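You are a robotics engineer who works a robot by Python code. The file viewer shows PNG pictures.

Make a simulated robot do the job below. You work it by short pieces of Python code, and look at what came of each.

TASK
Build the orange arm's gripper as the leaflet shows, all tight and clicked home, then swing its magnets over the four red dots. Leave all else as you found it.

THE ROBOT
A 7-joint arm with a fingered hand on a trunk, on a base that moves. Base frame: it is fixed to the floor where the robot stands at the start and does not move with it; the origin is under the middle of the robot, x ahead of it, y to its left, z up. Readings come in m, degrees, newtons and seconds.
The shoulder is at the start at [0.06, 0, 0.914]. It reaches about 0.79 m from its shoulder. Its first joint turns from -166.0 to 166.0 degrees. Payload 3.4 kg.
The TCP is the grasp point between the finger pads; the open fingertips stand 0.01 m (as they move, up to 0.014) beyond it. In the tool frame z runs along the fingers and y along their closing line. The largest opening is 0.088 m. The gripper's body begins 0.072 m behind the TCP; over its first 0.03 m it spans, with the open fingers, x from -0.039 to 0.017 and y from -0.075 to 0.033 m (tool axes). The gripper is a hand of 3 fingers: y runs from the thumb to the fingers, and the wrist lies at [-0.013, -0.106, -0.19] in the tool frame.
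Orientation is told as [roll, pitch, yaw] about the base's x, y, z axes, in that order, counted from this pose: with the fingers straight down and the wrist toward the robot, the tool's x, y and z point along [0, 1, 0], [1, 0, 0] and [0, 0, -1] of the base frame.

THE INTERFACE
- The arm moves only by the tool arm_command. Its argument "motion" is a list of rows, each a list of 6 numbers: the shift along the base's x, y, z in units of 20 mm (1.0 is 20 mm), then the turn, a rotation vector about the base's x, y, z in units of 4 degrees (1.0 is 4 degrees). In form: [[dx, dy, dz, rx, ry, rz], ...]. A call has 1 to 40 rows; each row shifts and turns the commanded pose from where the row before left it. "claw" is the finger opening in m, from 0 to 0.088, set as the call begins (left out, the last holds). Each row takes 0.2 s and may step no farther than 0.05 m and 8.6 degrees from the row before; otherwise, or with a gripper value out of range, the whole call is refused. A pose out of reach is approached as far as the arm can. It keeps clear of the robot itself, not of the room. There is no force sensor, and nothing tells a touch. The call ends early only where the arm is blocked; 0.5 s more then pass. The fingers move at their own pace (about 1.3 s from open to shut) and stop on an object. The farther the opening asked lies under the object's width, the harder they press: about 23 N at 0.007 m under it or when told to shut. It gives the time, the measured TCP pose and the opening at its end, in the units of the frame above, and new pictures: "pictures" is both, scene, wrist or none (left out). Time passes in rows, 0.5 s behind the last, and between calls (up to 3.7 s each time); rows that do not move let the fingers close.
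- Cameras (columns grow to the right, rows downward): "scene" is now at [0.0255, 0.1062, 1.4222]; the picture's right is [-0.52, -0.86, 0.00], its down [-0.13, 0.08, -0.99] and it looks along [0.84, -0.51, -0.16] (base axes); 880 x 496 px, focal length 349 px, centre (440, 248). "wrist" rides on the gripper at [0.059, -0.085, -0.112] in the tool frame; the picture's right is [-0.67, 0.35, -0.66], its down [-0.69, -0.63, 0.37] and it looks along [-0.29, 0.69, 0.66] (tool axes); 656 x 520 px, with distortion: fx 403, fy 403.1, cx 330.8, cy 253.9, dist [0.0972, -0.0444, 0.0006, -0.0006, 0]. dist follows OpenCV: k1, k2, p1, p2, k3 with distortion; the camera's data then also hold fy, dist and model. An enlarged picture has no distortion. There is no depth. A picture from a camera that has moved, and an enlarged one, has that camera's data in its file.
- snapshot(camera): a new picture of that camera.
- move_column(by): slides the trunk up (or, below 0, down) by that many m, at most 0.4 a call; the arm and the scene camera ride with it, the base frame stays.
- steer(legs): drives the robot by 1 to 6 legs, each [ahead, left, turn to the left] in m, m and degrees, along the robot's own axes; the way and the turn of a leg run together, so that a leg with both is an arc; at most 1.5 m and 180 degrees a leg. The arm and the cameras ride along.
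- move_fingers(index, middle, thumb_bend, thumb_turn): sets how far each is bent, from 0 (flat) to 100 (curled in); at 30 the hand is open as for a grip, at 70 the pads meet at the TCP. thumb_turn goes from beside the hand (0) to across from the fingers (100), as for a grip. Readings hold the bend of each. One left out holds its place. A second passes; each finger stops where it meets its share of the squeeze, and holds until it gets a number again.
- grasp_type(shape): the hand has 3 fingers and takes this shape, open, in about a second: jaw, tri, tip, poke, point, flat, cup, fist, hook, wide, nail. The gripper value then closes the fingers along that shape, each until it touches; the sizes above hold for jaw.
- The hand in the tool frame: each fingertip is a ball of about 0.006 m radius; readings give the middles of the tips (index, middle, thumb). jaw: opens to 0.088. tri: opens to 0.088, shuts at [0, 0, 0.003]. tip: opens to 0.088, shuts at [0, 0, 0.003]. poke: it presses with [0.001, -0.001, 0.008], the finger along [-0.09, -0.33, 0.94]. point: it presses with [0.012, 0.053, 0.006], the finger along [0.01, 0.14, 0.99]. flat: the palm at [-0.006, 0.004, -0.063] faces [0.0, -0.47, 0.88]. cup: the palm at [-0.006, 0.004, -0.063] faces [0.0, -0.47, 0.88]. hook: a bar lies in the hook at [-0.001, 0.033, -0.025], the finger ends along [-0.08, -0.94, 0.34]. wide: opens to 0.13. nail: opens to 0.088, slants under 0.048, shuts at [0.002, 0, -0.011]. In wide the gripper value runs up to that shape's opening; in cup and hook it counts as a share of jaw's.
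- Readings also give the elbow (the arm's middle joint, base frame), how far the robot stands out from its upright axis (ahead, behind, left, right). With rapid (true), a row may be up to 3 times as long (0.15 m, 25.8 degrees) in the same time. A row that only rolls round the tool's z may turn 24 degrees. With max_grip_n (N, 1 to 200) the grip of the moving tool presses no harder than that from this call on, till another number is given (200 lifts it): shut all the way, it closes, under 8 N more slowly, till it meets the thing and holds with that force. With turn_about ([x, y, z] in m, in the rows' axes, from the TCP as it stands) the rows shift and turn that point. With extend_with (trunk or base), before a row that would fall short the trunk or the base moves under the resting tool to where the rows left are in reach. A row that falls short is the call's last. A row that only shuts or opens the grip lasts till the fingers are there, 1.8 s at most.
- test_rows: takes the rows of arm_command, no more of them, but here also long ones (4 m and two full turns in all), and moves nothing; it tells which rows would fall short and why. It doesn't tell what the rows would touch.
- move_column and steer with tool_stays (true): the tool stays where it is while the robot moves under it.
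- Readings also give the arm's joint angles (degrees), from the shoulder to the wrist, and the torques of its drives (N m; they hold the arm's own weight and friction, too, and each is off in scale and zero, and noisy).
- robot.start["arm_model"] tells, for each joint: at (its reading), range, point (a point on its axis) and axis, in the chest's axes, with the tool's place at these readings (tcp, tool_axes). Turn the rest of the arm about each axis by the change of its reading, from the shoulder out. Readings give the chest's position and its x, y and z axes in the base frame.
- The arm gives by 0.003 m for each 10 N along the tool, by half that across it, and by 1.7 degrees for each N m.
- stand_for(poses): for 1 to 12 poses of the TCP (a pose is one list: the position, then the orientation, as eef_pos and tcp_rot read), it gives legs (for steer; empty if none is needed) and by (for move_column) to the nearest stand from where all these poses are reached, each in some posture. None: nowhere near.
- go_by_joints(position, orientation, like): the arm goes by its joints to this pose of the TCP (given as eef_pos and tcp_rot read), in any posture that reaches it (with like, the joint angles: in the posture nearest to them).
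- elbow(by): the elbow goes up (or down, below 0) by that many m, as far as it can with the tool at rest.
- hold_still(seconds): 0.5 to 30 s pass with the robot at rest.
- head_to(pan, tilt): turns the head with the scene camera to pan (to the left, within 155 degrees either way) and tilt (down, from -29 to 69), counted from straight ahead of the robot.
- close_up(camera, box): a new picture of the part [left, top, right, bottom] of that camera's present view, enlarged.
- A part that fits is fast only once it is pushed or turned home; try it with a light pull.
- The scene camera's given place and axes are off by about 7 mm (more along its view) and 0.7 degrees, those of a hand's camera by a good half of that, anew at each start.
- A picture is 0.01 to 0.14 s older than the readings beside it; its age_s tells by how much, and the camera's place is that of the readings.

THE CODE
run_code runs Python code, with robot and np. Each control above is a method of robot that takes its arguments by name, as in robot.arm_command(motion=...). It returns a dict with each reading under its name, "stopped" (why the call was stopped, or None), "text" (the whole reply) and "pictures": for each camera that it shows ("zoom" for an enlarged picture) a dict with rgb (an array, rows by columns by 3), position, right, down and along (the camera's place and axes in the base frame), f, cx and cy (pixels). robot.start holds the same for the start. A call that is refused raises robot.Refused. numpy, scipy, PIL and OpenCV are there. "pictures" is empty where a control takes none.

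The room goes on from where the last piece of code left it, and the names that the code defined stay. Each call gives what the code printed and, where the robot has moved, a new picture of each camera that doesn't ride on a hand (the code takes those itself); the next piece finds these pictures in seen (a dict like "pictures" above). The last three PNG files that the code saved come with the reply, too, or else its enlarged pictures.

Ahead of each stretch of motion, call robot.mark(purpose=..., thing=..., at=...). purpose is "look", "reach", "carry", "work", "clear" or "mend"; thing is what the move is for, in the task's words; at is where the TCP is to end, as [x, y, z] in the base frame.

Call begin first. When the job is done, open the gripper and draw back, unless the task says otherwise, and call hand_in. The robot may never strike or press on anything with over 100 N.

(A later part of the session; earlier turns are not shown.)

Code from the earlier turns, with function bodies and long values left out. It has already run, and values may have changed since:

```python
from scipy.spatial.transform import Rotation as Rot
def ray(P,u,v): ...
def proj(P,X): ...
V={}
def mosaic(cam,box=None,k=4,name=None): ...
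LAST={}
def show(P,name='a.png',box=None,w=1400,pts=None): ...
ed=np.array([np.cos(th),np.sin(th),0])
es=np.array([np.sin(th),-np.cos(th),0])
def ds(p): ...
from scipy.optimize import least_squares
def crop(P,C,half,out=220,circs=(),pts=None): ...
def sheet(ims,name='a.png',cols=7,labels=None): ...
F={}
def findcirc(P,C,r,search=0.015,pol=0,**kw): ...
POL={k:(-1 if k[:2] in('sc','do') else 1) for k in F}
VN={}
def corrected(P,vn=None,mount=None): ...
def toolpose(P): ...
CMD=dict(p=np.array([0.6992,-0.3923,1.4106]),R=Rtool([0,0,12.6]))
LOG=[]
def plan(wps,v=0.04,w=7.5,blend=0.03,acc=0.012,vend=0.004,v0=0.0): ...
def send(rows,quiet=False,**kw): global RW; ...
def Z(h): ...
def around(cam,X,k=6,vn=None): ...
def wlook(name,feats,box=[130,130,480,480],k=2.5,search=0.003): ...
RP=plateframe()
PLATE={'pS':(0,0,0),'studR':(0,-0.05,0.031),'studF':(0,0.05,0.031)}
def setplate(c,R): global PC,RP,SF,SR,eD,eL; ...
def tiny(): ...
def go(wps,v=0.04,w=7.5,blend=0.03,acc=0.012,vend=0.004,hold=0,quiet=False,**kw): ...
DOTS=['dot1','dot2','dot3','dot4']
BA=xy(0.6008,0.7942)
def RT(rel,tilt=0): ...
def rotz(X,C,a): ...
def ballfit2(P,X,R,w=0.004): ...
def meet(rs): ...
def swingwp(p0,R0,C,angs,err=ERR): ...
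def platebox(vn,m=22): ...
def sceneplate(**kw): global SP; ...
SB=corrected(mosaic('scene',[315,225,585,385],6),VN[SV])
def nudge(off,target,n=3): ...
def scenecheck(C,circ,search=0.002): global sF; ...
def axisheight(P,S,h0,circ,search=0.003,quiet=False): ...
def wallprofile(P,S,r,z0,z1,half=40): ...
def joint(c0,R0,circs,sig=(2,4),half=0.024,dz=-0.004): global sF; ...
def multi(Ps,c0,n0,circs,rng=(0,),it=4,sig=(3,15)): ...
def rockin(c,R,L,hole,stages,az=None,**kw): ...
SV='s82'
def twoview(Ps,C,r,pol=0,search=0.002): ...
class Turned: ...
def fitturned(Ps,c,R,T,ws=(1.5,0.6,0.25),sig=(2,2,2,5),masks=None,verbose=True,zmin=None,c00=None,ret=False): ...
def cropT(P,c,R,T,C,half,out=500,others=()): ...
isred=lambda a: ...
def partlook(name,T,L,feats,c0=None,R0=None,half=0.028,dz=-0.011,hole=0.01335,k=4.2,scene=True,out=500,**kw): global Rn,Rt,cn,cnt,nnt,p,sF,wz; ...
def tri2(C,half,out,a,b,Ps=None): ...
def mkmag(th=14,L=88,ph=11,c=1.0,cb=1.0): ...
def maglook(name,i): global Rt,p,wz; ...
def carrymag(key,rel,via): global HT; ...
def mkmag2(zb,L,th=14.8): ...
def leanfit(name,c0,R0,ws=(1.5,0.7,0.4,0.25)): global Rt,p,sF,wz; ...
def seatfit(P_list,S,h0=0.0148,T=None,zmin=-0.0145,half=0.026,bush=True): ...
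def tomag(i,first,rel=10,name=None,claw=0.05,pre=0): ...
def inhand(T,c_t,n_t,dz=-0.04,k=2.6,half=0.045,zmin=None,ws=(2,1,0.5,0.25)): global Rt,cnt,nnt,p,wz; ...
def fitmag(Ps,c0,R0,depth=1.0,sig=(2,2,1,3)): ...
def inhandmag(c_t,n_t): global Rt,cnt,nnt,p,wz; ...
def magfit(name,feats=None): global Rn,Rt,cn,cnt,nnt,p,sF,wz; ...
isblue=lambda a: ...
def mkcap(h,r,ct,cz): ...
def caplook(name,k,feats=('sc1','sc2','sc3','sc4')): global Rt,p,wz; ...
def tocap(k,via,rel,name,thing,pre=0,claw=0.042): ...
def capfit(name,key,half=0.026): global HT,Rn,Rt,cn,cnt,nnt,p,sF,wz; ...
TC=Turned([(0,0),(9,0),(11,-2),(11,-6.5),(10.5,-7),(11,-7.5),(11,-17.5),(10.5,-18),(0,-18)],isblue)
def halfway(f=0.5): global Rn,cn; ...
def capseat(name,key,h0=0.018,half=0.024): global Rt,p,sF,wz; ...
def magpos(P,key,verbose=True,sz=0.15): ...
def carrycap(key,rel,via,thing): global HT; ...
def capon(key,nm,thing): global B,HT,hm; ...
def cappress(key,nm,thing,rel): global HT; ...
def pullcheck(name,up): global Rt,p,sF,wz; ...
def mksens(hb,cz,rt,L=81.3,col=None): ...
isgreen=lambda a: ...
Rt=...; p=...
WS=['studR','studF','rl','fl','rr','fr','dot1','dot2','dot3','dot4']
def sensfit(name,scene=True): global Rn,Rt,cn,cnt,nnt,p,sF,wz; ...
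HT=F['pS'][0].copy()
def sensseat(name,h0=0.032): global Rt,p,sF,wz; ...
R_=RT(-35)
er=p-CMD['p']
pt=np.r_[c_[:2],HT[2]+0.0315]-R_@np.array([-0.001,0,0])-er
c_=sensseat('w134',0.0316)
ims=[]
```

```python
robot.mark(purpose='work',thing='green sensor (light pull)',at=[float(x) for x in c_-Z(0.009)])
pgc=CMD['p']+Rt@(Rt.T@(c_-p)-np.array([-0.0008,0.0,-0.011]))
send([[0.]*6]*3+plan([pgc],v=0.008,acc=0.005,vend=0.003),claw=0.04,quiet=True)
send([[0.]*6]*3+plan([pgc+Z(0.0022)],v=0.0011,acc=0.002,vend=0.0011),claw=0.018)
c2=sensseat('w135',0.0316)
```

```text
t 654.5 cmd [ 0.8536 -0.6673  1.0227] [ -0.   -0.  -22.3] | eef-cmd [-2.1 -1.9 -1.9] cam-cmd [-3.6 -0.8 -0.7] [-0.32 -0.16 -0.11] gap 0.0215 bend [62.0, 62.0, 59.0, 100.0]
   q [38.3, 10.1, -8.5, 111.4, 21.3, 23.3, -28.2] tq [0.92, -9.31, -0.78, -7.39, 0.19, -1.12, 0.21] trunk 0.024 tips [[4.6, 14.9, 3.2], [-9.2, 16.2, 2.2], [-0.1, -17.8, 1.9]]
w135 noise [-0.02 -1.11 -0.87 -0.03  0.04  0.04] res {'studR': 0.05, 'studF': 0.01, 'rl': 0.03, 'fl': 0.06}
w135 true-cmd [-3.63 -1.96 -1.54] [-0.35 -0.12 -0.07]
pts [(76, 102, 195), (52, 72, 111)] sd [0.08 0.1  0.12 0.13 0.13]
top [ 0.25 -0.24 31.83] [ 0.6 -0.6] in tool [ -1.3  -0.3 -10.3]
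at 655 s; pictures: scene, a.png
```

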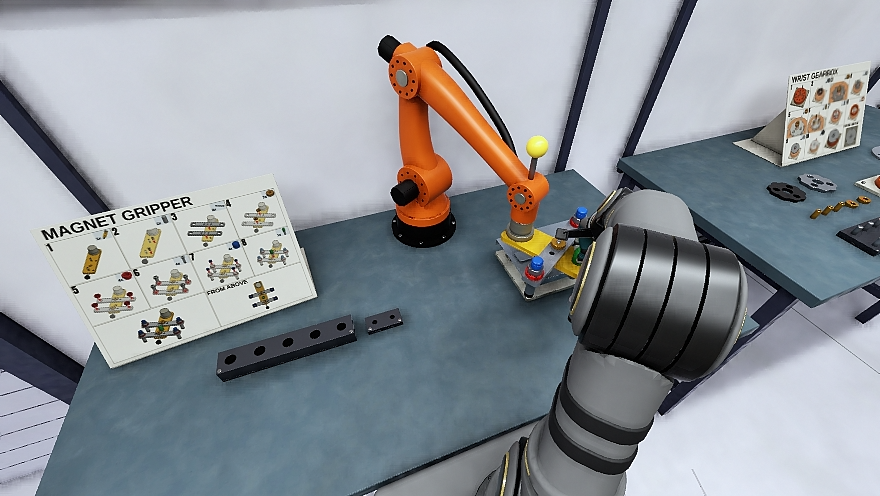

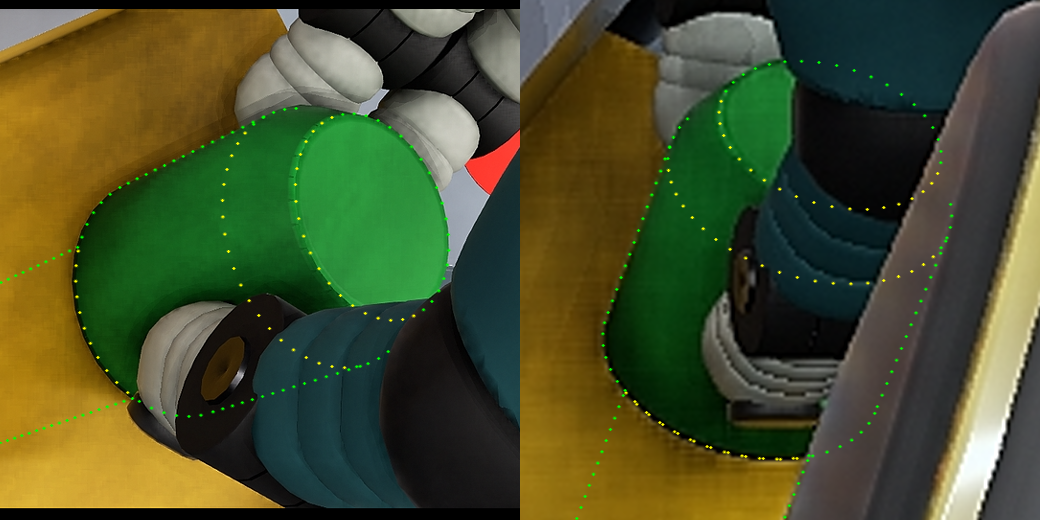

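```python
BK0=PC-0.122*eD;BK0[2]=0.994
rs=[]
for P in (V['sP1'],V['s82'],SB):
    u,v=proj(P,BK0)[0];H,W=P['rgb'].shape[:2]
    if not(40<u<W-40 and 40<v<H-40): continue
    r_=ballfit2(P,BK0,0.018,w=0.005);rs.append(r_);X=r_[0]+r_[1]*(0.9936-r_[0][2])/r_[1][2];print(ds(X).round(4),np.linalg.norm(X-r_[0])*np.sin(r_[2]),r_[3],RP.T@(X-PC))
X=meet([r[:2] for r in rs]);print(ds(X),RP.T@(X-PC))
print(np.degrees(np.arctan2(-eD@es,eD@ed)),ds(PC),ds(PC+0.14*eD),np.linalg.norm((PC+0.14*eD-BA)[:2]))
# target: best rigid fit of the four bores on the dots
loc=np.array([PLATE[k][:2] for k in('rL','rR','fR','fL')]);dots=np.array([F[k][0][:2] for k in DOTS])
def chain(a,f):
    "a: base angle from the table's axis, f: the plate's angle from the table's axis (deg, left-turning)"
    dv=lambda t:-ed*np.cos(np.radians(t))+es*np.sin(np.radians(t))
    fl=BA+0.3*dv(a);y=dv(f);x=np.cross(y,[0,0,1.]);return fl,fl+0.14*y,np.c_[x,y,[0,0,1.]]
def res(v):
    fl,c,R=chain(*v);return ((c[:2]+loc@R[:2,:2].T-dots)*1e3).ravel()
o=least_squares(res,[64.6,0]);print(o.x,o.fun.round(1));AT,FT=o.x
def angles():
    fl=PC+0.14*eD;v=fl-BA;return np.degrees(np.arctan2(v@es,-v@ed)),np.degrees(np.arctan2(-eD@es,eD@ed))
print(angles(),chain(*angles())[2]-RP);tiny()
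```

```text
[0.1175 1.0709 0.9936] 0.015827445543401694 0.9 [ 0.0005  0.1169 -0.006 ]
[0.1174 1.0711 0.9936] 0.015825561462407184 0.9416666666666667 [ 0.0004  0.117  -0.006 ]
[0.1177 1.0716 0.9931] [-0.0002  0.117  -0.0066]
29.938747182492317 [0.2191 1.013  0.9996] [0.3404 0.9432 0.9996] 0.3000203341007877
[64.573  -0.3464] [-0.5 -0.3 -0.3 -0.4 -0.8 -0.6  1.2 -0.1]
(np.float64(29.77052812589897), np.float64(29.938747182492317)) [[-0.  0.  0.]
 [-0.  0.  0.]
 [ 0.  0.  0.]]
at 655 s; pictures: t.png
```

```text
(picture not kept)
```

```python
KL=np.array([0.0002,0.117,-0.0062]);BK=PC+RP@KL;a0,f0=angles();FLa=PC+0.14*eD
KO=np.array([-0.001,0.0,-0.001]);ERK=np.array([-0.003,-0.002,0.0])
Rk=RT(f0-98);pk=BK-Rk@KO-ERK
robot.mark(purpose='reach',thing="orange arm's black knob",at=[float(x) for x in pk])
wps=[CMD['p']+Z(0.055),(pk+Z(0.08),Rk),(pk,Rk)]
rows=[[0,0,-0.07,0,0,0],[0.]*6]
CMD['p']=CMD['p']-Z(0.0014);rows+=plan(wps,v=0.036,blend=0.02,vend=0.003);sv=dict(CMD)
CMD.update(p=pk,R=Rk);r2_=plan(swingwp(pk,Rk,FLa,-np.arange(1,67),ERK),v=0.02,w=4.5,blend=0);CMD.update(sv);CMD['p']=CMD['p']+Z(0.0014)
t=robot.test_rows(motion=rows+r2_)['text'];print(len(rows),len(r2_),t)
if t.startswith('every row'):
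    send(rows,claw=0.054)
    p,Rt=wlook('w136',WS,box=[0,0,656,520],k=1.9,search=0.003)
    wz=around('wrist',BK,3.5,VN.get('w136'));r1=ballfit2(wz,BK,0.0159,w=0.004);X=r1[0]+r1[1]*0.0159/np.sin(r1[2])
    print(r1[3],(X-BK)*1e3,'in tool',Rt.T@(X-p)*1e3,Rt.T@(BK-p)*1e3)
    show(V['w136'],'a.png',w=800)
```

```text
13 17 every row is in reach
fingertips at the last pose, as now bent (base frame): [[0.713, -0.489, 0.989], [0.701, -0.483, 0.989], [0.726, -0.46, 0.99]]
t 657.7 cmd [ 0.7665 -0.7466  0.9924] [ -0.   -0.  -55.4] | eef-cmd [-4.6 -3.  -1.1] cam-cmd [-4.  -3.5  0.1] [-0.32  0.16  0.04] gap 0.053 bend [46.0, 46.0, 46.0, 100.0]
   q [36.2, 8.6, -20.2, 119.7, -17.4, 16.6, 27.8] tq [0.41, -6.43, -0.7, -5.55, -0.11, -0.47, 0.27] trunk 0.024 tips [[4.6, 32.9, 3.1], [-9.6, 32.2, 2.6], [-0.3, -34.7, 2.8]]
w136 noise [-0.19  0.53 -0.31  0.01  0.   -0.  ] res {'studF': 0.01, 'fl': 0.02}
w136 true-cmd [-4.2 -2.9 -0.2] [-0.3   0.16  0.03]
0.8166666666666667 [ 0.1904 -0.2796 -0.4531] in tool [ 0.4922  0.2784 -0.7486] [ 0.4922 -0.0585 -1.2027]
at 658 s; pictures: scene, a.png
```

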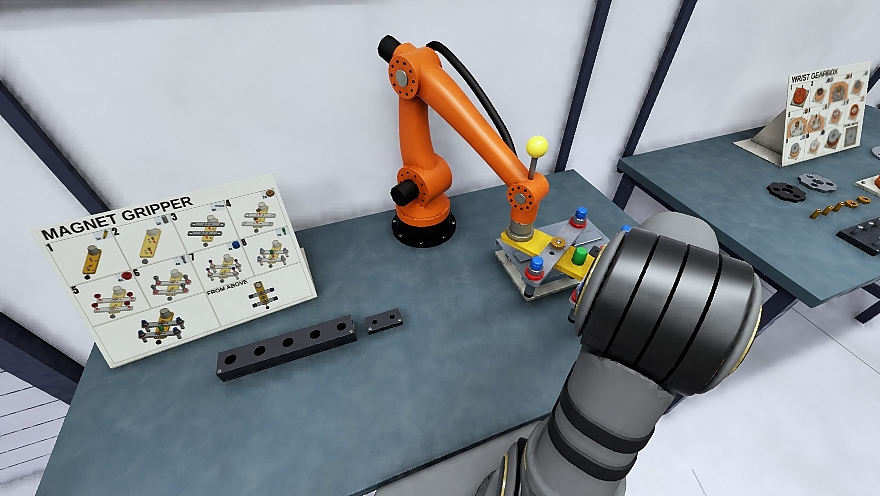

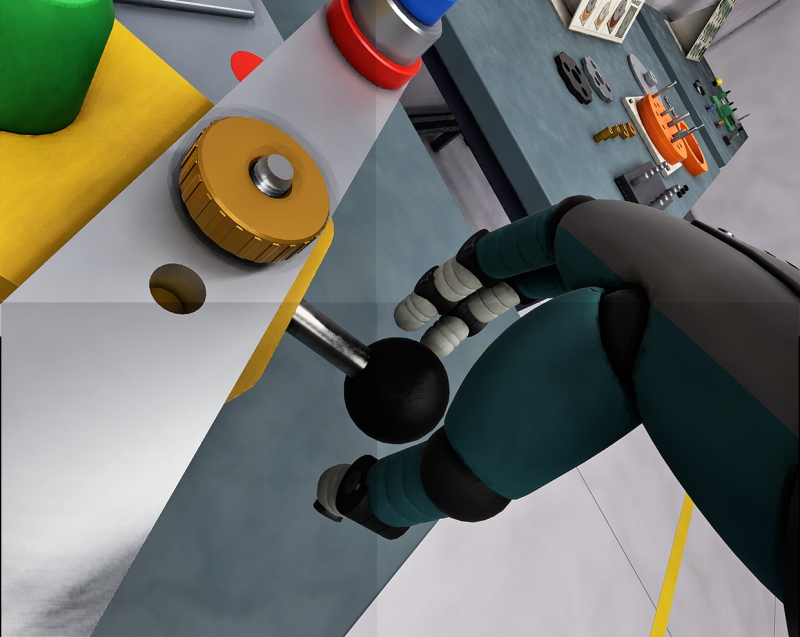

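```python
send(nudge([0.0005,0.0001,-0.001],[-0.001,0,-0.0015],3),claw=0.021)
pk0,Rk0=CMD['p'].copy(),CMD['R'].copy();ERK=np.array([-0.0042,-0.0029,0.0])
robot.mark(purpose='work',thing="orange arm's gripper plate (turn it by the black knob)",at=[float(x) for x in swingwp(pk0,Rk0,FLa,[-65],ERK)[0][0]])
go(swingwp(pk0,Rk0,FLa,-np.arange(1,9),ERK),v=0.007,w=4,acc=0.003,blend=0)
def baseangle(a):
    Y=chain(a,0)[0]+Z(1.214);P=around('scene',Y,6,VN[SV]);r_=ballfit2(P,Y,0.02,w=0.012);r_=ballfit2(P,r_[0]+r_[1]*((Y-r_[0])@r_[1]),0.02,w=0.002)
    X=r_[0]+r_[1]*(1.2137-r_[0][2])/r_[1][2];v=X-BA;an=np.degrees(np.arctan2(v@es,-v@ed));print('base angle',round(an,2),'radius',np.linalg.norm(v[:2]).round(4),'inl',round(r_[3],2));return an
an=baseangle(a0)
wz=around('wrist',rotz(BK,FLa,-8),3.5);p,Rt=toolpose(wz);r1=ballfit2(wz,p+Rt@KO,0.0159,w=0.005);X=r1[0]+r1[1]*0.0159/np.sin(r1[2])
print(r1[3],'ball vs plan',(ds(X)-ds(rotz(BK,FLa,-8)))*1e3,'in tool',Rt.T@(X-p)*1e3)
show(RW['rgb'],'a.png',w=700)
```

```text
t 659.7 cmd [ 0.7678 -0.7459  0.9919] [ -0.   -0.  -55.4] | eef-cmd [-2.9 -2.6  0.2] cam-cmd [-2.8 -2.5  0.1] [-0.29  0.22  0.1 ] gap 0.0251 bend [60.0, 59.0, 57.0, 100.0]
   q [35.7, 8.8, -20.3, 119.6, -17.8, 16.6, 28.5] tq [0.68, -8.62, -0.32, -7.02, -0.04, -0.88, 0.25] trunk 0.024 tips [[6.3, 17.6, 2.1], [-8.8, 17.5, 2.6], [0.0, -19.3, 1.9]]
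t 661.5 cmd [ 0.7455 -0.718   0.9919] [ -0.   -0.  -63.4] | eef-cmd [-3.2 -3.8 -0.4] cam-cmd [-3.4 -3.2 -0.1] [-0.44 -0.17 -0.03] gap 0.0244 bend [59.0, 58.0, 59.0, 100.0]
   q [24.7, 2.2, -26.9, 127.5, -42.0, 20.9, 60.5] tq [-0.59, -6.8, 0.8, -4.93, 0.02, -0.39, 0.32] trunk 0.024 tips [[6.3, 17.6, 2.1], [-8.4, 19.3, 2.6], [-1.7, -18.8, 1.7]]
base angle 26.81 radius 0.2991 inl 0.99
0.44166666666666665 ball vs plan [0.0648 1.4085 0.7213] in tool [-1.9015  0.5896 -2.3092]
at 662 s; pictures: scene, a.png
```

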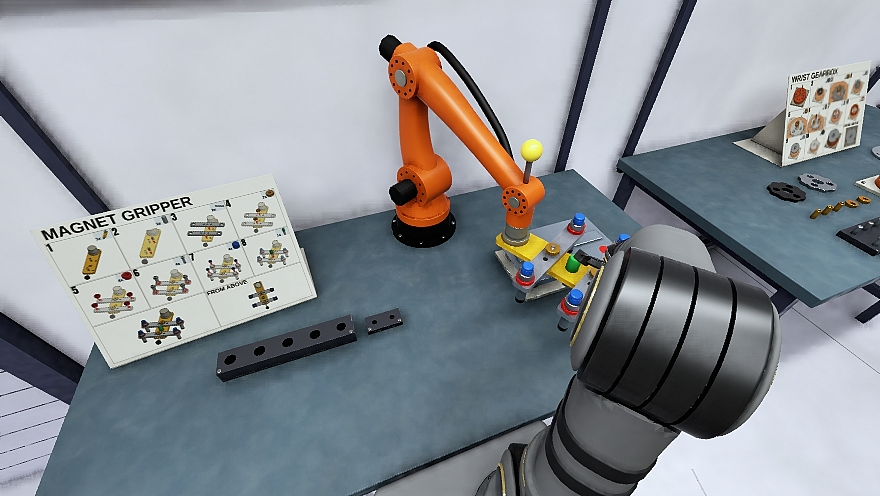

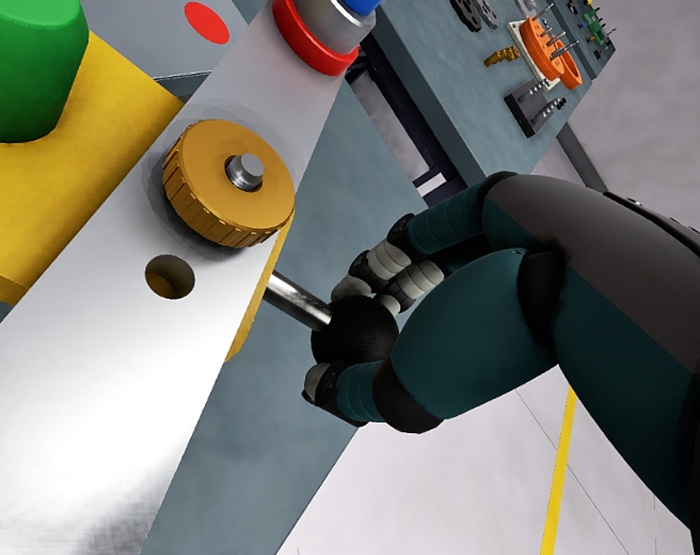

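```python
def setchain(a,f):
    fl,c,R=chain(a,f);c=c.copy();c[2]=PC[2];setplate(c,R)
def chainfit(a,f,keys=('rL','fL','rR','fR'),search=(4,2.5,1.5,0.8,0.5),img=True):
    "plate pose from the caps, the sensor and the studs in the scene camera"
    global SP
    setchain(a,f);SP=corrected(mosaic('scene',platebox(VN[SV],30),6),VN[SV]);A=[];Bv=[];ks=[]
    for k in keys:
        c0=F[k][0]+Z(0.0412);c_,R_,E=fitturned([SP],c0,np.eye(3),TC,ws=search,sig=(6,6,0.1,0.1),verbose=False,ret=True)
        if len(E[0][1])>55: A.append(PLATE[k][:2]);Bv.append(c_[:2]);ks.append((k,len(E[0][1])))
    TSg=Turned([(0,0),(10.1,0),(13,-7),(13,-31),(12.5,-31.5),(0,-31.5)],isgreen)
    c_,R_,E=fitturned([SP],F['pS'][0]+Z(0.0314),np.eye(3),TSg,ws=search,sig=(6,6,0.1,0.1),verbose=False,ret=True)
    if len(E[0][1])>60: A.append((0,0));Bv.append(c_[:2]);ks.append(('pS',len(E[0][1])))
    A=np.array(A,float);Bv=np.array(Bv)
    def res(v):
        fl,c,R=chain(*v);return ((c[:2]+A@R[:2,:2].T-Bv)*1e3).ravel()
    o=least_squares(res,[a,f],loss='soft_l1',f_scale=0.4);setchain(*o.x)
    print('base',o.x[0].round(2),'plate',o.x[1].round(2),'bend',(o.x[1]-o.x[0]).round(2),ks,np.linalg.norm(o.fun.reshape(-1,2),axis=1).round(1))
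    if img: show(SP,'a.png',w=800,pts=proj(SP,np.array([F[k][0]+Z(0.0412) for k in('rL','fL','rR','fR')])))
    return o.x
a1,f1=chainfit(26.8,25.5)
for L in LOG[-3:]: print(L['rd']['joint torques'])
```

```text
base 26.52 plate 26.07 bend -0.45 [('rL', 133), ('fL', 126), ('rR', 134), ('pS', 120)] [0.2 0.7 1.  0. ]
[0.41, -6.43, -0.7, -5.55, -0.11, -0.47, 0.27]
[0.68, -8.62, -0.32, -7.02, -0.04, -0.88, 0.25]
[-0.59, -6.8, 0.8, -4.93, 0.02, -0.39, 0.32]
at 662 s; pictures: a.png
```

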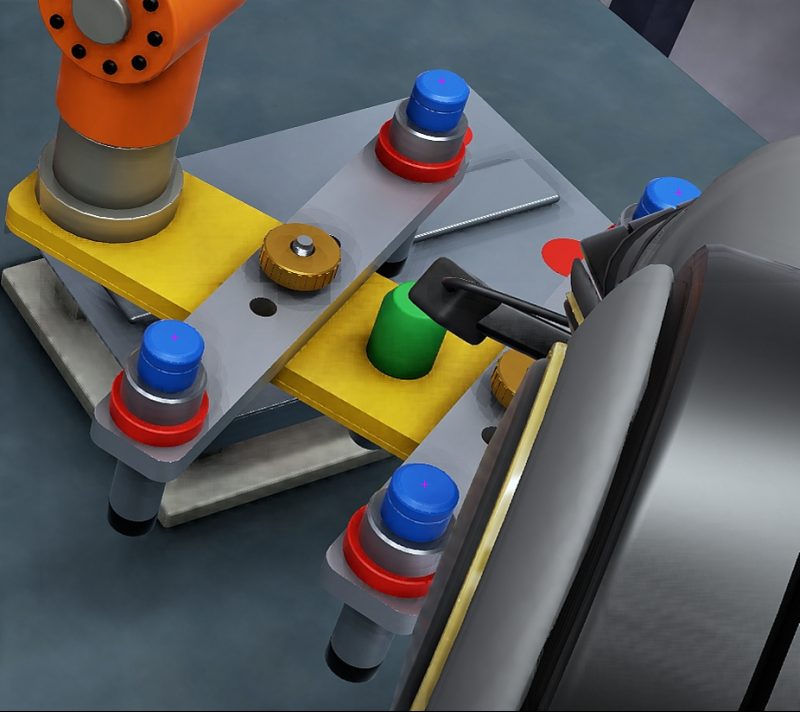

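```python
a1,f1=26.7,26.0;setchain(a1,f1)
GL=np.array([0.055,0.0493,0.0068]);BG=np.array([-0.001,0.0,0.003])
def barpose(a,f,err):
    fl,c,R=chain(a,f);c=c.copy();c[2]=PC[2];R_=RT(f+0.4);return (c+R@GL-R_@BG-err,R_)
ERB=np.array([-0.003,-0.0022,0.0])
pb,Rb=barpose(a1,f1,ERB)
robot.mark(purpose='reach',thing="orange arm's gripper (front bar, to turn the plate)",at=[float(x) for x in pb])
wps=[CMD['p']+Z(0.075),(0.5*(CMD['p']+pb)*[1,1,0]+Z(1.085),RT(-25)),(pb+Z(0.072),Rb),(pb+Z(0.022),Rb)]
rows=[[0.]*6]*2+plan(wps,v=0.036,blend=0.015,vend=0.004)
t=robot.test_rows(motion=rows)['text'];print(len(rows),t)
if t.startswith('every row'):
    send(rows,claw=0.056)
    a1,f1=chainfit(a1,f1,img=False);an=baseangle(a1)
    p,Rt=wlook('w137',['studR','studF','rl','fl','dot4','dot1'],box=[0,0,656,520],k=1.9,search=0.003)
    print('grip point in tool',Rt.T@(PC+RP@GL-p)*1e3)
    show(V['w137'],'a.png',w=800)
```

```text
22 every row is in reach
fingertips at the last pose, as now bent (base frame): [[0.768, -0.622, 1.028], [0.779, -0.633, 1.028], [0.745, -0.65, 1.029]]
t 667.4 cmd [ 0.7616 -0.6356  1.0314] [ 0.   0.  39.1] | eef-cmd [-3.9 -2.6 -0.6] cam-cmd [-3.  -3.1 -0.1] [ 0.07  0.06 -0.21] gap 0.0561 bend [44.0, 44.0, 46.0, 100.0]
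   q [4.1, 19.6, -65.4, 109.8, 56.9, 76.7, -116.8] tq [0.54, -5.79, -1.98, -4.46, 0.37, 0.08, 0.19] trunk 0.024 tips [[4.9, 34.3, 3.6], [-8.2, 34.1, 2.5], [-0.2, -35.3, 2.6]]
Traceback (most recent call last):
  File "code224", line 13, in <module>
    a1,f1=chainfit(a1,f1,img=False);an=baseangle(a1)
          ~~~~~~~~^^^^^^^^^^^^^^^^^
  File "code223", line 16, in chainfit
    o=least_squares(res,[a,f],loss='soft_l1',f_scale=0.4);setchain(*o.x)
  File "code223", line 15, in res
    fl,c,R=chain(*v);return ((c[:2]+A@R[:2,:2].T-Bv)*1e3).ravel()
                                    ~^~~~~~~~~~~
ValueError: matmul: Input operand 1 has a mismatch in its core dimension 0, with gufunc signature (n?,k),(k,m?)->(n?,m?) (size 2 is different from 0)
at 667 s; pictures: scene, 1962_zoom.png, 1963_zoom.png, 1964_zoom.png
```

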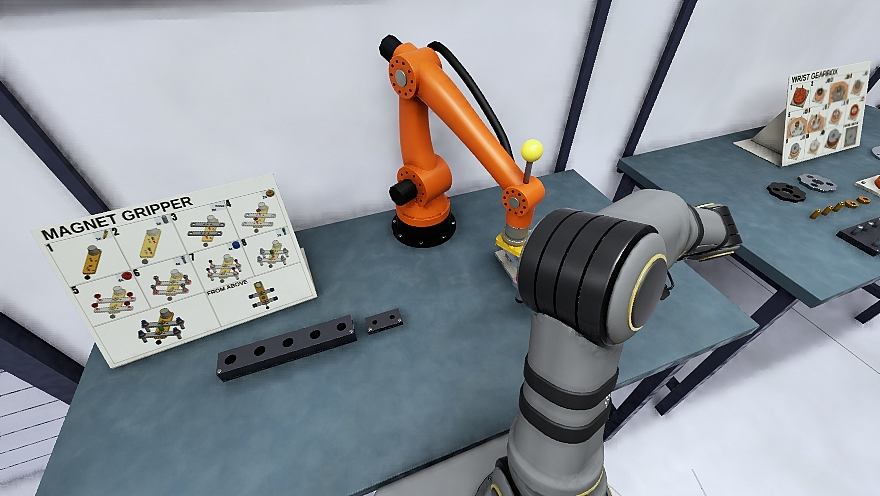

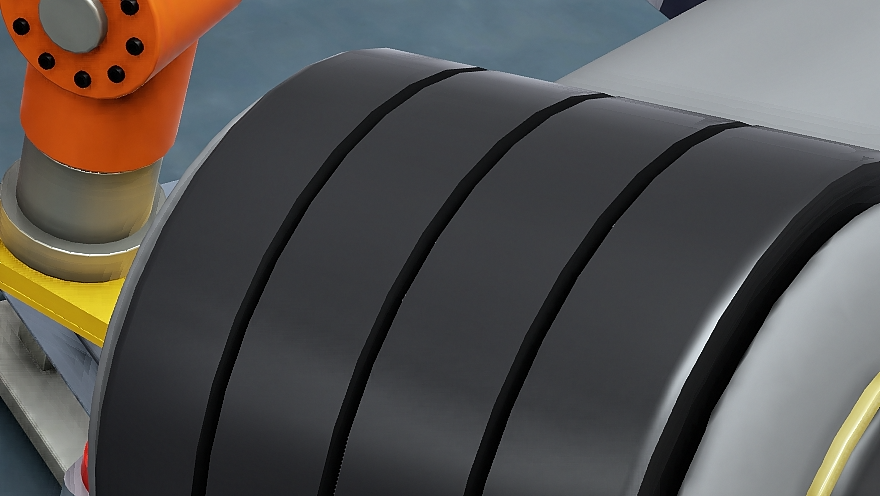

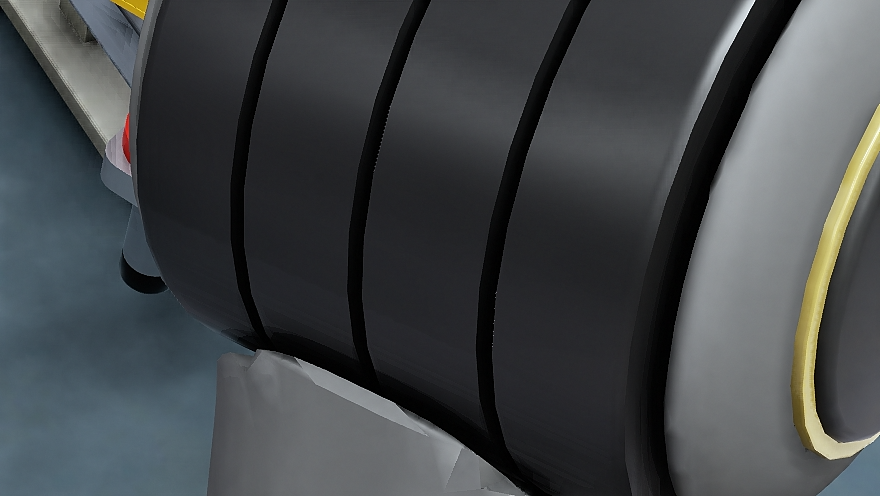

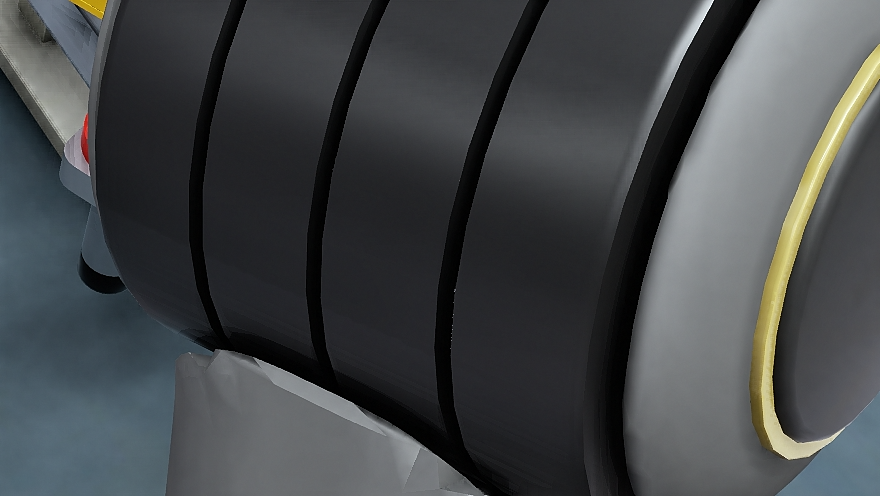

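```python
setchain(26.7,26.0);an=baseangle(26.7);print(ds(LAST['elbow']))
V['w137']=corrected(mosaic('wrist',[0,0,656,520],1.9));P=V['w137'];p,Rt=toolpose(P)
for k in ('studR','studF','rl','fl','dot4'):
    o=findcirc(P,F[k][0],F[k][1],0.006,pol=POL.get(k,0),rtol=0.08);print(k,o and (((o['C']-F[k][0])*1e3).round(1),round(o['r']*1e3,2),round(o['inl'],2)))
print('grip point in tool',Rt.T@(PC+RP@GL-p)*1e3)
pts=np.array([PC+RP@np.array([x,y,0.012]) for x in np.arange(0,0.121,0.01) for y in (0.0303,0.0683)]+[F['fL'][0]+Z(0.0412),F['rL'][0]+Z(0.0412),F['fl'][0],F['rl'][0]])
show(P,'a.png',w=900,pts=proj(P,pts))
```

```text
base angle 26.77 radius 0.2991 inl 0.99
[-0.0244  0.7379  1.3337]
studR (array([-10.2,   1. ,   0. ]), np.float64(3.4), np.float64(0.27))
studF (array([ 2.7, -5.3,  0. ]), np.float64(2.94), np.float64(0.47))
rl (array([2.3, 4.2, 0. ]), np.float64(5.18), np.float64(0.38))
fl (array([-1.2, -1.1,  0. ]), np.float64(6.39), np.float64(0.22))
dot4 (array([12.2,  6.5,  0. ]), np.float64(13.47), np.float64(0.39))
grip point in tool [-0.3297  0.6309 24.8671]
at 667 s; pictures: a.png
```

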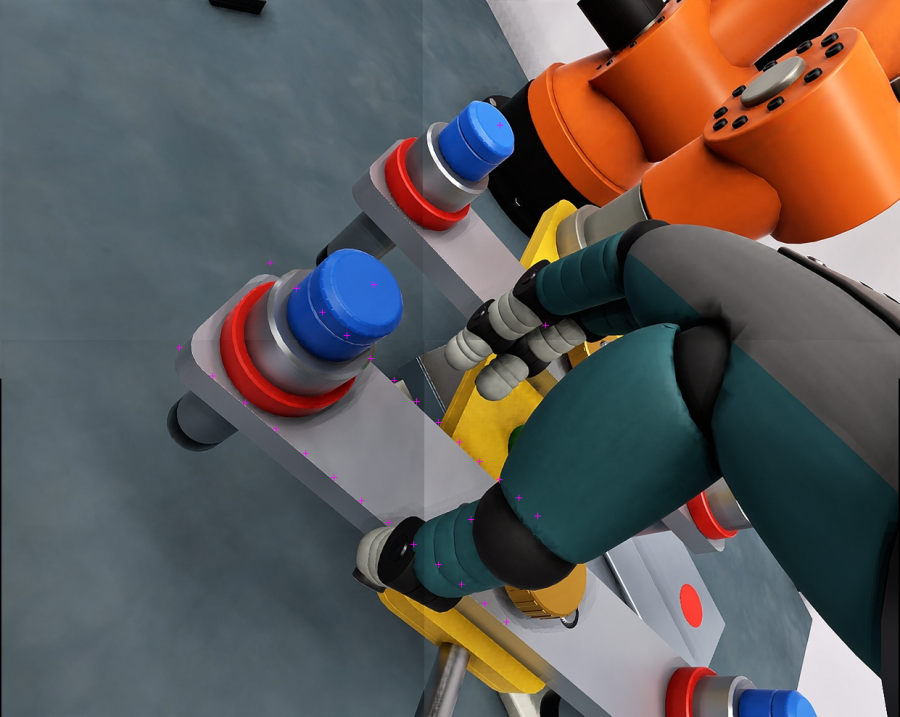

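```python
def wristplate(P,keys=('fL','rL'),ws=(5,3,1.5,0.8,0.5)):
    A=[];Bv=[]
    for k in keys:
        c0=F[k][0]+Z(0.0412);c_,R_,E=fitturned([P],c0,np.eye(3),TC,ws=ws,sig=(6,6,0.1,0.1),verbose=False,ret=True)
        print(k,((c_-c0)*1e3).round(1),len(E[0][1]))
        if len(E[0][1])>60: A.append(PLATE[k][:2]);Bv.append(c_[:2])
    return np.array(A,float),np.array(Bv)
A,Bv=wristplate(P)
d_=(Bv[0]-F['fL'][0][:2]);G=PC+RP@GL+np.r_[d_,0];print('grip point in tool',Rt.T@(G-p)*1e3)
def res(v):
    fl,c,R=chain(*v);return ((c[:2]+A@R[:2,:2].T-Bv)*1e3).ravel()
o=least_squares(res,[26.7,26]);print(o.x,o.fun.round(1));tiny()
```

```text
fL [-1.5 -0.8 -0.2] 107
rL [-1.7 -0.1 -0.2] 125
grip point in tool [ 0.0489 -1.0358 24.8678]
[26.2104 26.7646] [ 0.5 -0.1 -0.2  0.3]
at 667 s; pictures: t.png
```

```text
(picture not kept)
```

```python
pb=CMD['p']+Rt@(Rt.T@(G-p)-BG)
go([pb],v=0.01,acc=0.005,vend=0.003,quiet=True)
send([[0.]*6]*3,claw=0.025)
a1,f1=26.6,26.2;FLa=chain(a1,f1)[0]
pb0,Rb0=CMD['p'].copy(),CMD['R'].copy();ERB=np.array([-0.0035,-0.003,0.0])
robot.mark(purpose='work',thing="orange arm's gripper (turn the plate on its flange)",at=[float(x) for x in swingwp(pb0,Rb0,FLa,[-65],ERB)[0][0]])
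go(swingwp(pb0,Rb0,FLa,-np.arange(1,11),ERB),v=0.007,w=4,acc=0.003,blend=0)
an=baseangle(26)
def gripslip():
    global P,p,Rt
    P=corrected(mosaic('wrist',[0,0,656,520],1.9));p,Rt=toolpose(P);return P
gripslip();setchain(an,f1-9.5+(26.77-an)*1.4);A,Bv=wristplate(P)
def res(v):
    fl,c,R=chain(*v);return np.r_[((c[:2]+A@R[:2,:2].T-Bv)*1e3).ravel(),(v[0]-(an-0.15))/0.1]
o=least_squares(res,[an,17]);print(o.x,'bend',o.x[1]-o.x[0],o.fun.round(1));setchain(*o.x);print('grip point in tool',Rt.T@(PC+RP@GL-p)*1e3)
show(P,'a.png',w=800)
```

```text
STOPPED stopped in row 3: the arm was blocked; the commanded pose is now the measured one
time_s: 670.5
eef_pos: [0.7579, -0.6393, 1.0192]
tcp_rot: [0.1, -0.5, 38.8]
finger_gap: 0.0141
shape: jaw
bend: [73.0, 70.0, 77.0, 100.0]
fingertips: [[0.0055, 0.0019, -0.0009], [-0.0094, 0.0089, -0.0001], [0.0003, 0.0043, -0.0053]]
joint angles: [5.9, 20.8, -63.8, 111.4, 58.7, 75.6, -119.6]
joint torques: [0.53, -5.18, -2.39, -4.58, -0.02, 0.01, 0.22]
elbow: [0.5537, -0.4591, 1.3327]
joints allow a turn about the tool's z of: [30.0, -130.0]
trunk travel left (down, up): [-0.566, 0.024]
robot x, y, heading: [0.3859, -0.4511, 12.5]
stands out: [0.368, 0.274, 0.281, 0.368]
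chest position: [0.3864, -0.4536, 1.0918]
chest axes: [[0.9759, 0.2183, 0.0007], [-0.2183, 0.9759, 0.0], [-0.0007, -0.0001, 1.0]]
head pan, tilt: [-20.0, 44.0]
stopped in row 3: the arm was blocked; the commanded pose is now the measured one
t 670.5 cmd [ 0.7601 -0.6354  1.0096] [ 0.   0.  39.1] | eef-cmd [-2.2 -3.9  9.6] cam-cmd [-2.7 -3.7  9.6] [ 0.18 -0.59 -0.31] gap 0.0141 bend [73.0, 70.0, 77.0, 100.0]
   q [5.9, 20.8, -63.8, 111.4, 58.7, 75.6, -119.6] tq [0.53, -5.18, -2.39, -4.58, -0.02, 0.01, 0.22] trunk 0.024 tips [[5.5, 1.9, -0.9], [-9.4, 8.9, -0.1], [0.3, 4.3, -5.3]]
t 672.7 cmd [ 0.7498 -0.6022  1.0096] [ 0.   0.  29.1] | eef-cmd [-4.3 -5.7 10.4] cam-cmd [-3.2 -5.8 11.1] [-0.18 -0.05 -0.52] gap 0.0268 bend [59.0, 59.0, 56.0, 100.0]
   q [-10.4, 1.3, -70.2, 123.1, 46.2, 56.0, -102.3] tq [-1.91, -0.9, 2.3, -2.07, 0.99, 0.8, 0.38] trunk 0.024 tips [[5.4, 18.1, 3.1], [-8.9, 19.0, 2.6], [-0.9, -22.6, 2.9]]
base angle 25.05 radius 0.2989 inl 1.0
fL [0. 0. 0.] 0
rL [-2.9 -9.4  0.1] 116
[24.9039 23.507 ] bend -1.3968511979746232 [-0.  0.  0.]
grip point in tool [-15.2024  -3.8912  14.2944]
at 673 s; pictures: scene, a.png
```

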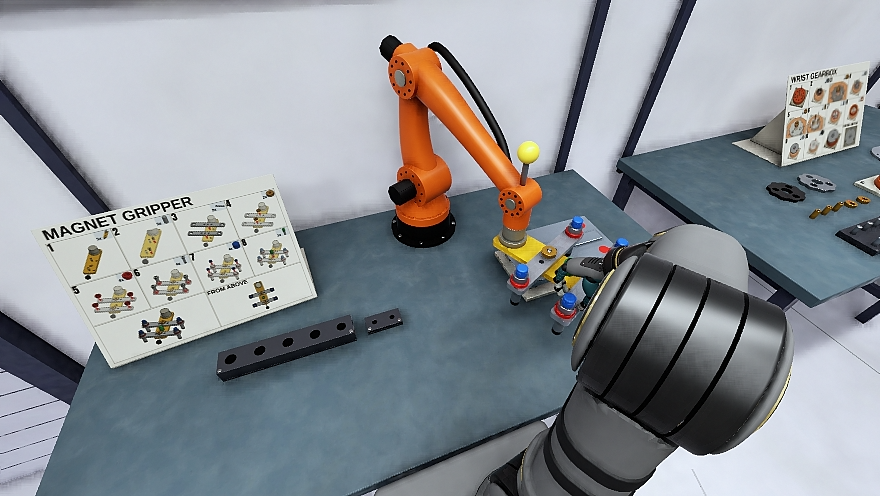

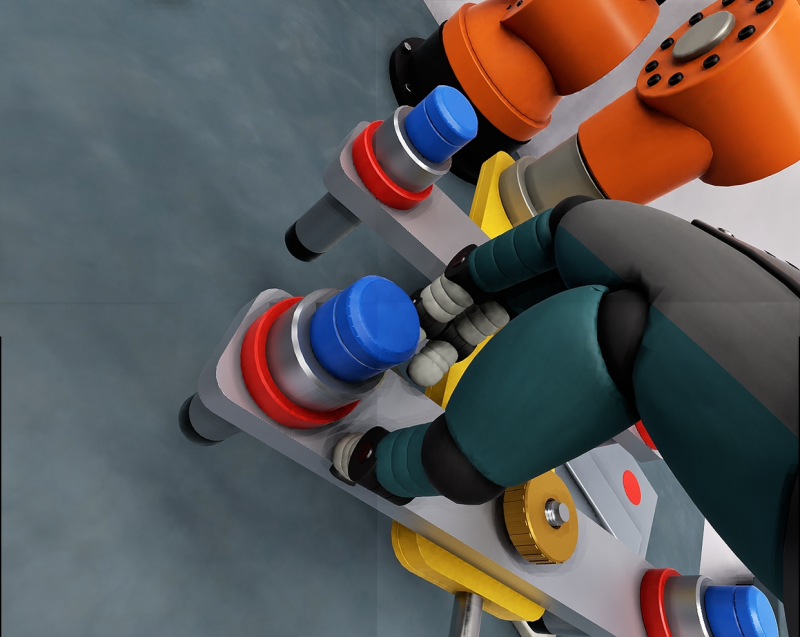

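```python
for L in LOG[-4:]:
    r=L['rd'];print(r['time_s'],r['stopped'],'eef-cmd',((r['eef_pos']-L['cp'])*1e3).round(1),r['finger_gap'],r['bend'],r['joint torques'],(np.array(r['fingertips'])*1e3).round(1).tolist())
C=p+Z(-0.003);wz=around('wrist',C+Z(0.005),3);sF=around('scene',C+Z(0.01),5,VN[SV])
sheet([crop(wz,C+Z(0.005),0.045,700),crop(sF,C+Z(0.01),0.07,700)],'a.png',2)
```

```text
667.4 None eef-cmd [-3.9 -2.6 -0.6] 0.0561 [44.0, 44.0, 46.0, 100.0] [0.54, -5.79, -1.98, -4.46, 0.37, 0.08, 0.19] [[4.9, 34.3, 3.6], [-8.2, 34.1, 2.5], [-0.2, -35.3, 2.6]]
668.7 None eef-cmd [-5.  -2.4  0.8] 0.0561 [44.0, 44.0, 46.0, 100.0] [0.66, -6.14, -2.23, -4.45, 0.36, 0.19, 0.24] [[4.9, 34.3, 3.6], [-8.2, 34.1, 2.5], [-0.2, -35.3, 2.6]]
670.5 stopped in row 3: the arm was blocked; the commanded pose is now the measured one eef-cmd [-2.2 -3.9  9.6] 0.0141 [73.0, 70.0, 77.0, 100.0] [0.53, -5.18, -2.39, -4.58, -0.02, 0.01, 0.22] [[5.5, 1.9, -0.9], [-9.4, 8.9, -0.1], [0.3, 4.3, -5.3]]
672.7 None eef-cmd [-4.3 -5.7 10.4] 0.0268 [59.0, 59.0, 56.0, 100.0] [-1.91, -0.9, 2.3, -2.07, 0.99, 0.8, 0.38] [[5.4, 18.1, 3.1], [-8.9, 19.0, 2.6], [-0.9, -22.6, 2.9]]
at 673 s; pictures: a.png
```

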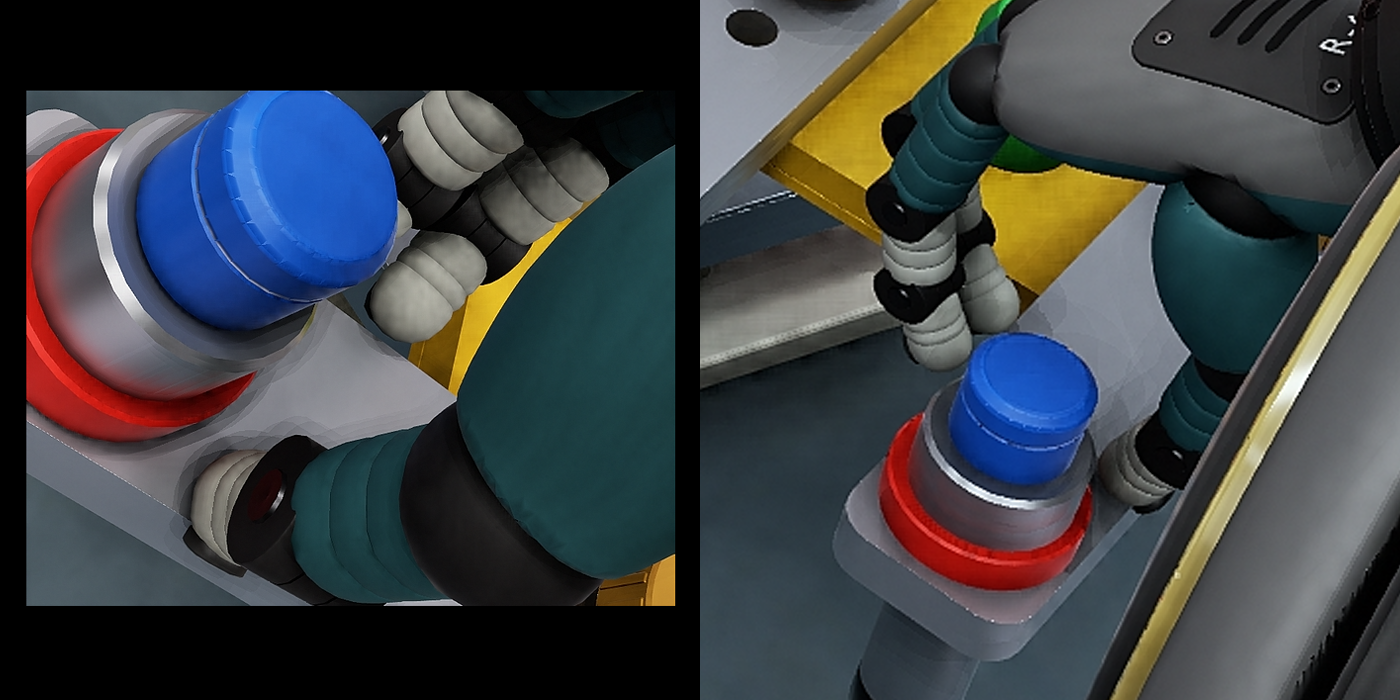

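```python
CMD['p']=CMD['p']+np.array([0.0018,-0.0012,0.0099]);CMD['R']=Rot.from_rotvec(np.radians([0.1,-0.4,-0.1])).as_matrix()@CMD['R']
_send=send
def send(rows,quiet=False,**kw):
    r=_send(rows,quiet,**kw)
    if r['stopped']: raise RuntimeError('stopped: '+r['stopped'])
    return r
robot.mark(purpose='mend',thing="orange arm's gripper (fingers slipped off the front bar)",at=[float(x) for x in CMD['p']+Z(0.008)])
go([CMD['p']+Z(0.006)-CMD['R'][:,0]*0.002],v=0.004,acc=0.004,vend=0.003)
a1,f1=chainfit(25.0,23.5);an=baseangle(a1)
```

```text
t 674.6 cmd [ 0.7526 -0.6051  1.0255] [-0.1 -0.4 29. ] | eef-cmd [-4.5 -1.3 -2.4] cam-cmd [-4.4 -0.7 -2.7] [ 0.08  0.09 -0.36] gap 0.0267 bend [59.0, 59.0, 57.0, 100.0]
   q [-10.4, 0.8, -70.0, 122.8, 46.0, 56.3, -101.8] tq [1.07, -1.94, -0.31, -4.72, 0.45, 0.11, 0.15] trunk 0.024 tips [[5.4, 18.1, 3.1], [-8.9, 19.0, 2.6], [-0.5, -18.5, 2.5]]
base 24.68 plate 24.15 bend -0.53 [('rL', 136), ('fL', 126), ('rR', 135), ('fR', 61)] [0.1 0.7 1.1 0.4]
base angle 24.99 radius 0.2991 inl 1.0
at 675 s; pictures: scene, a.png
```

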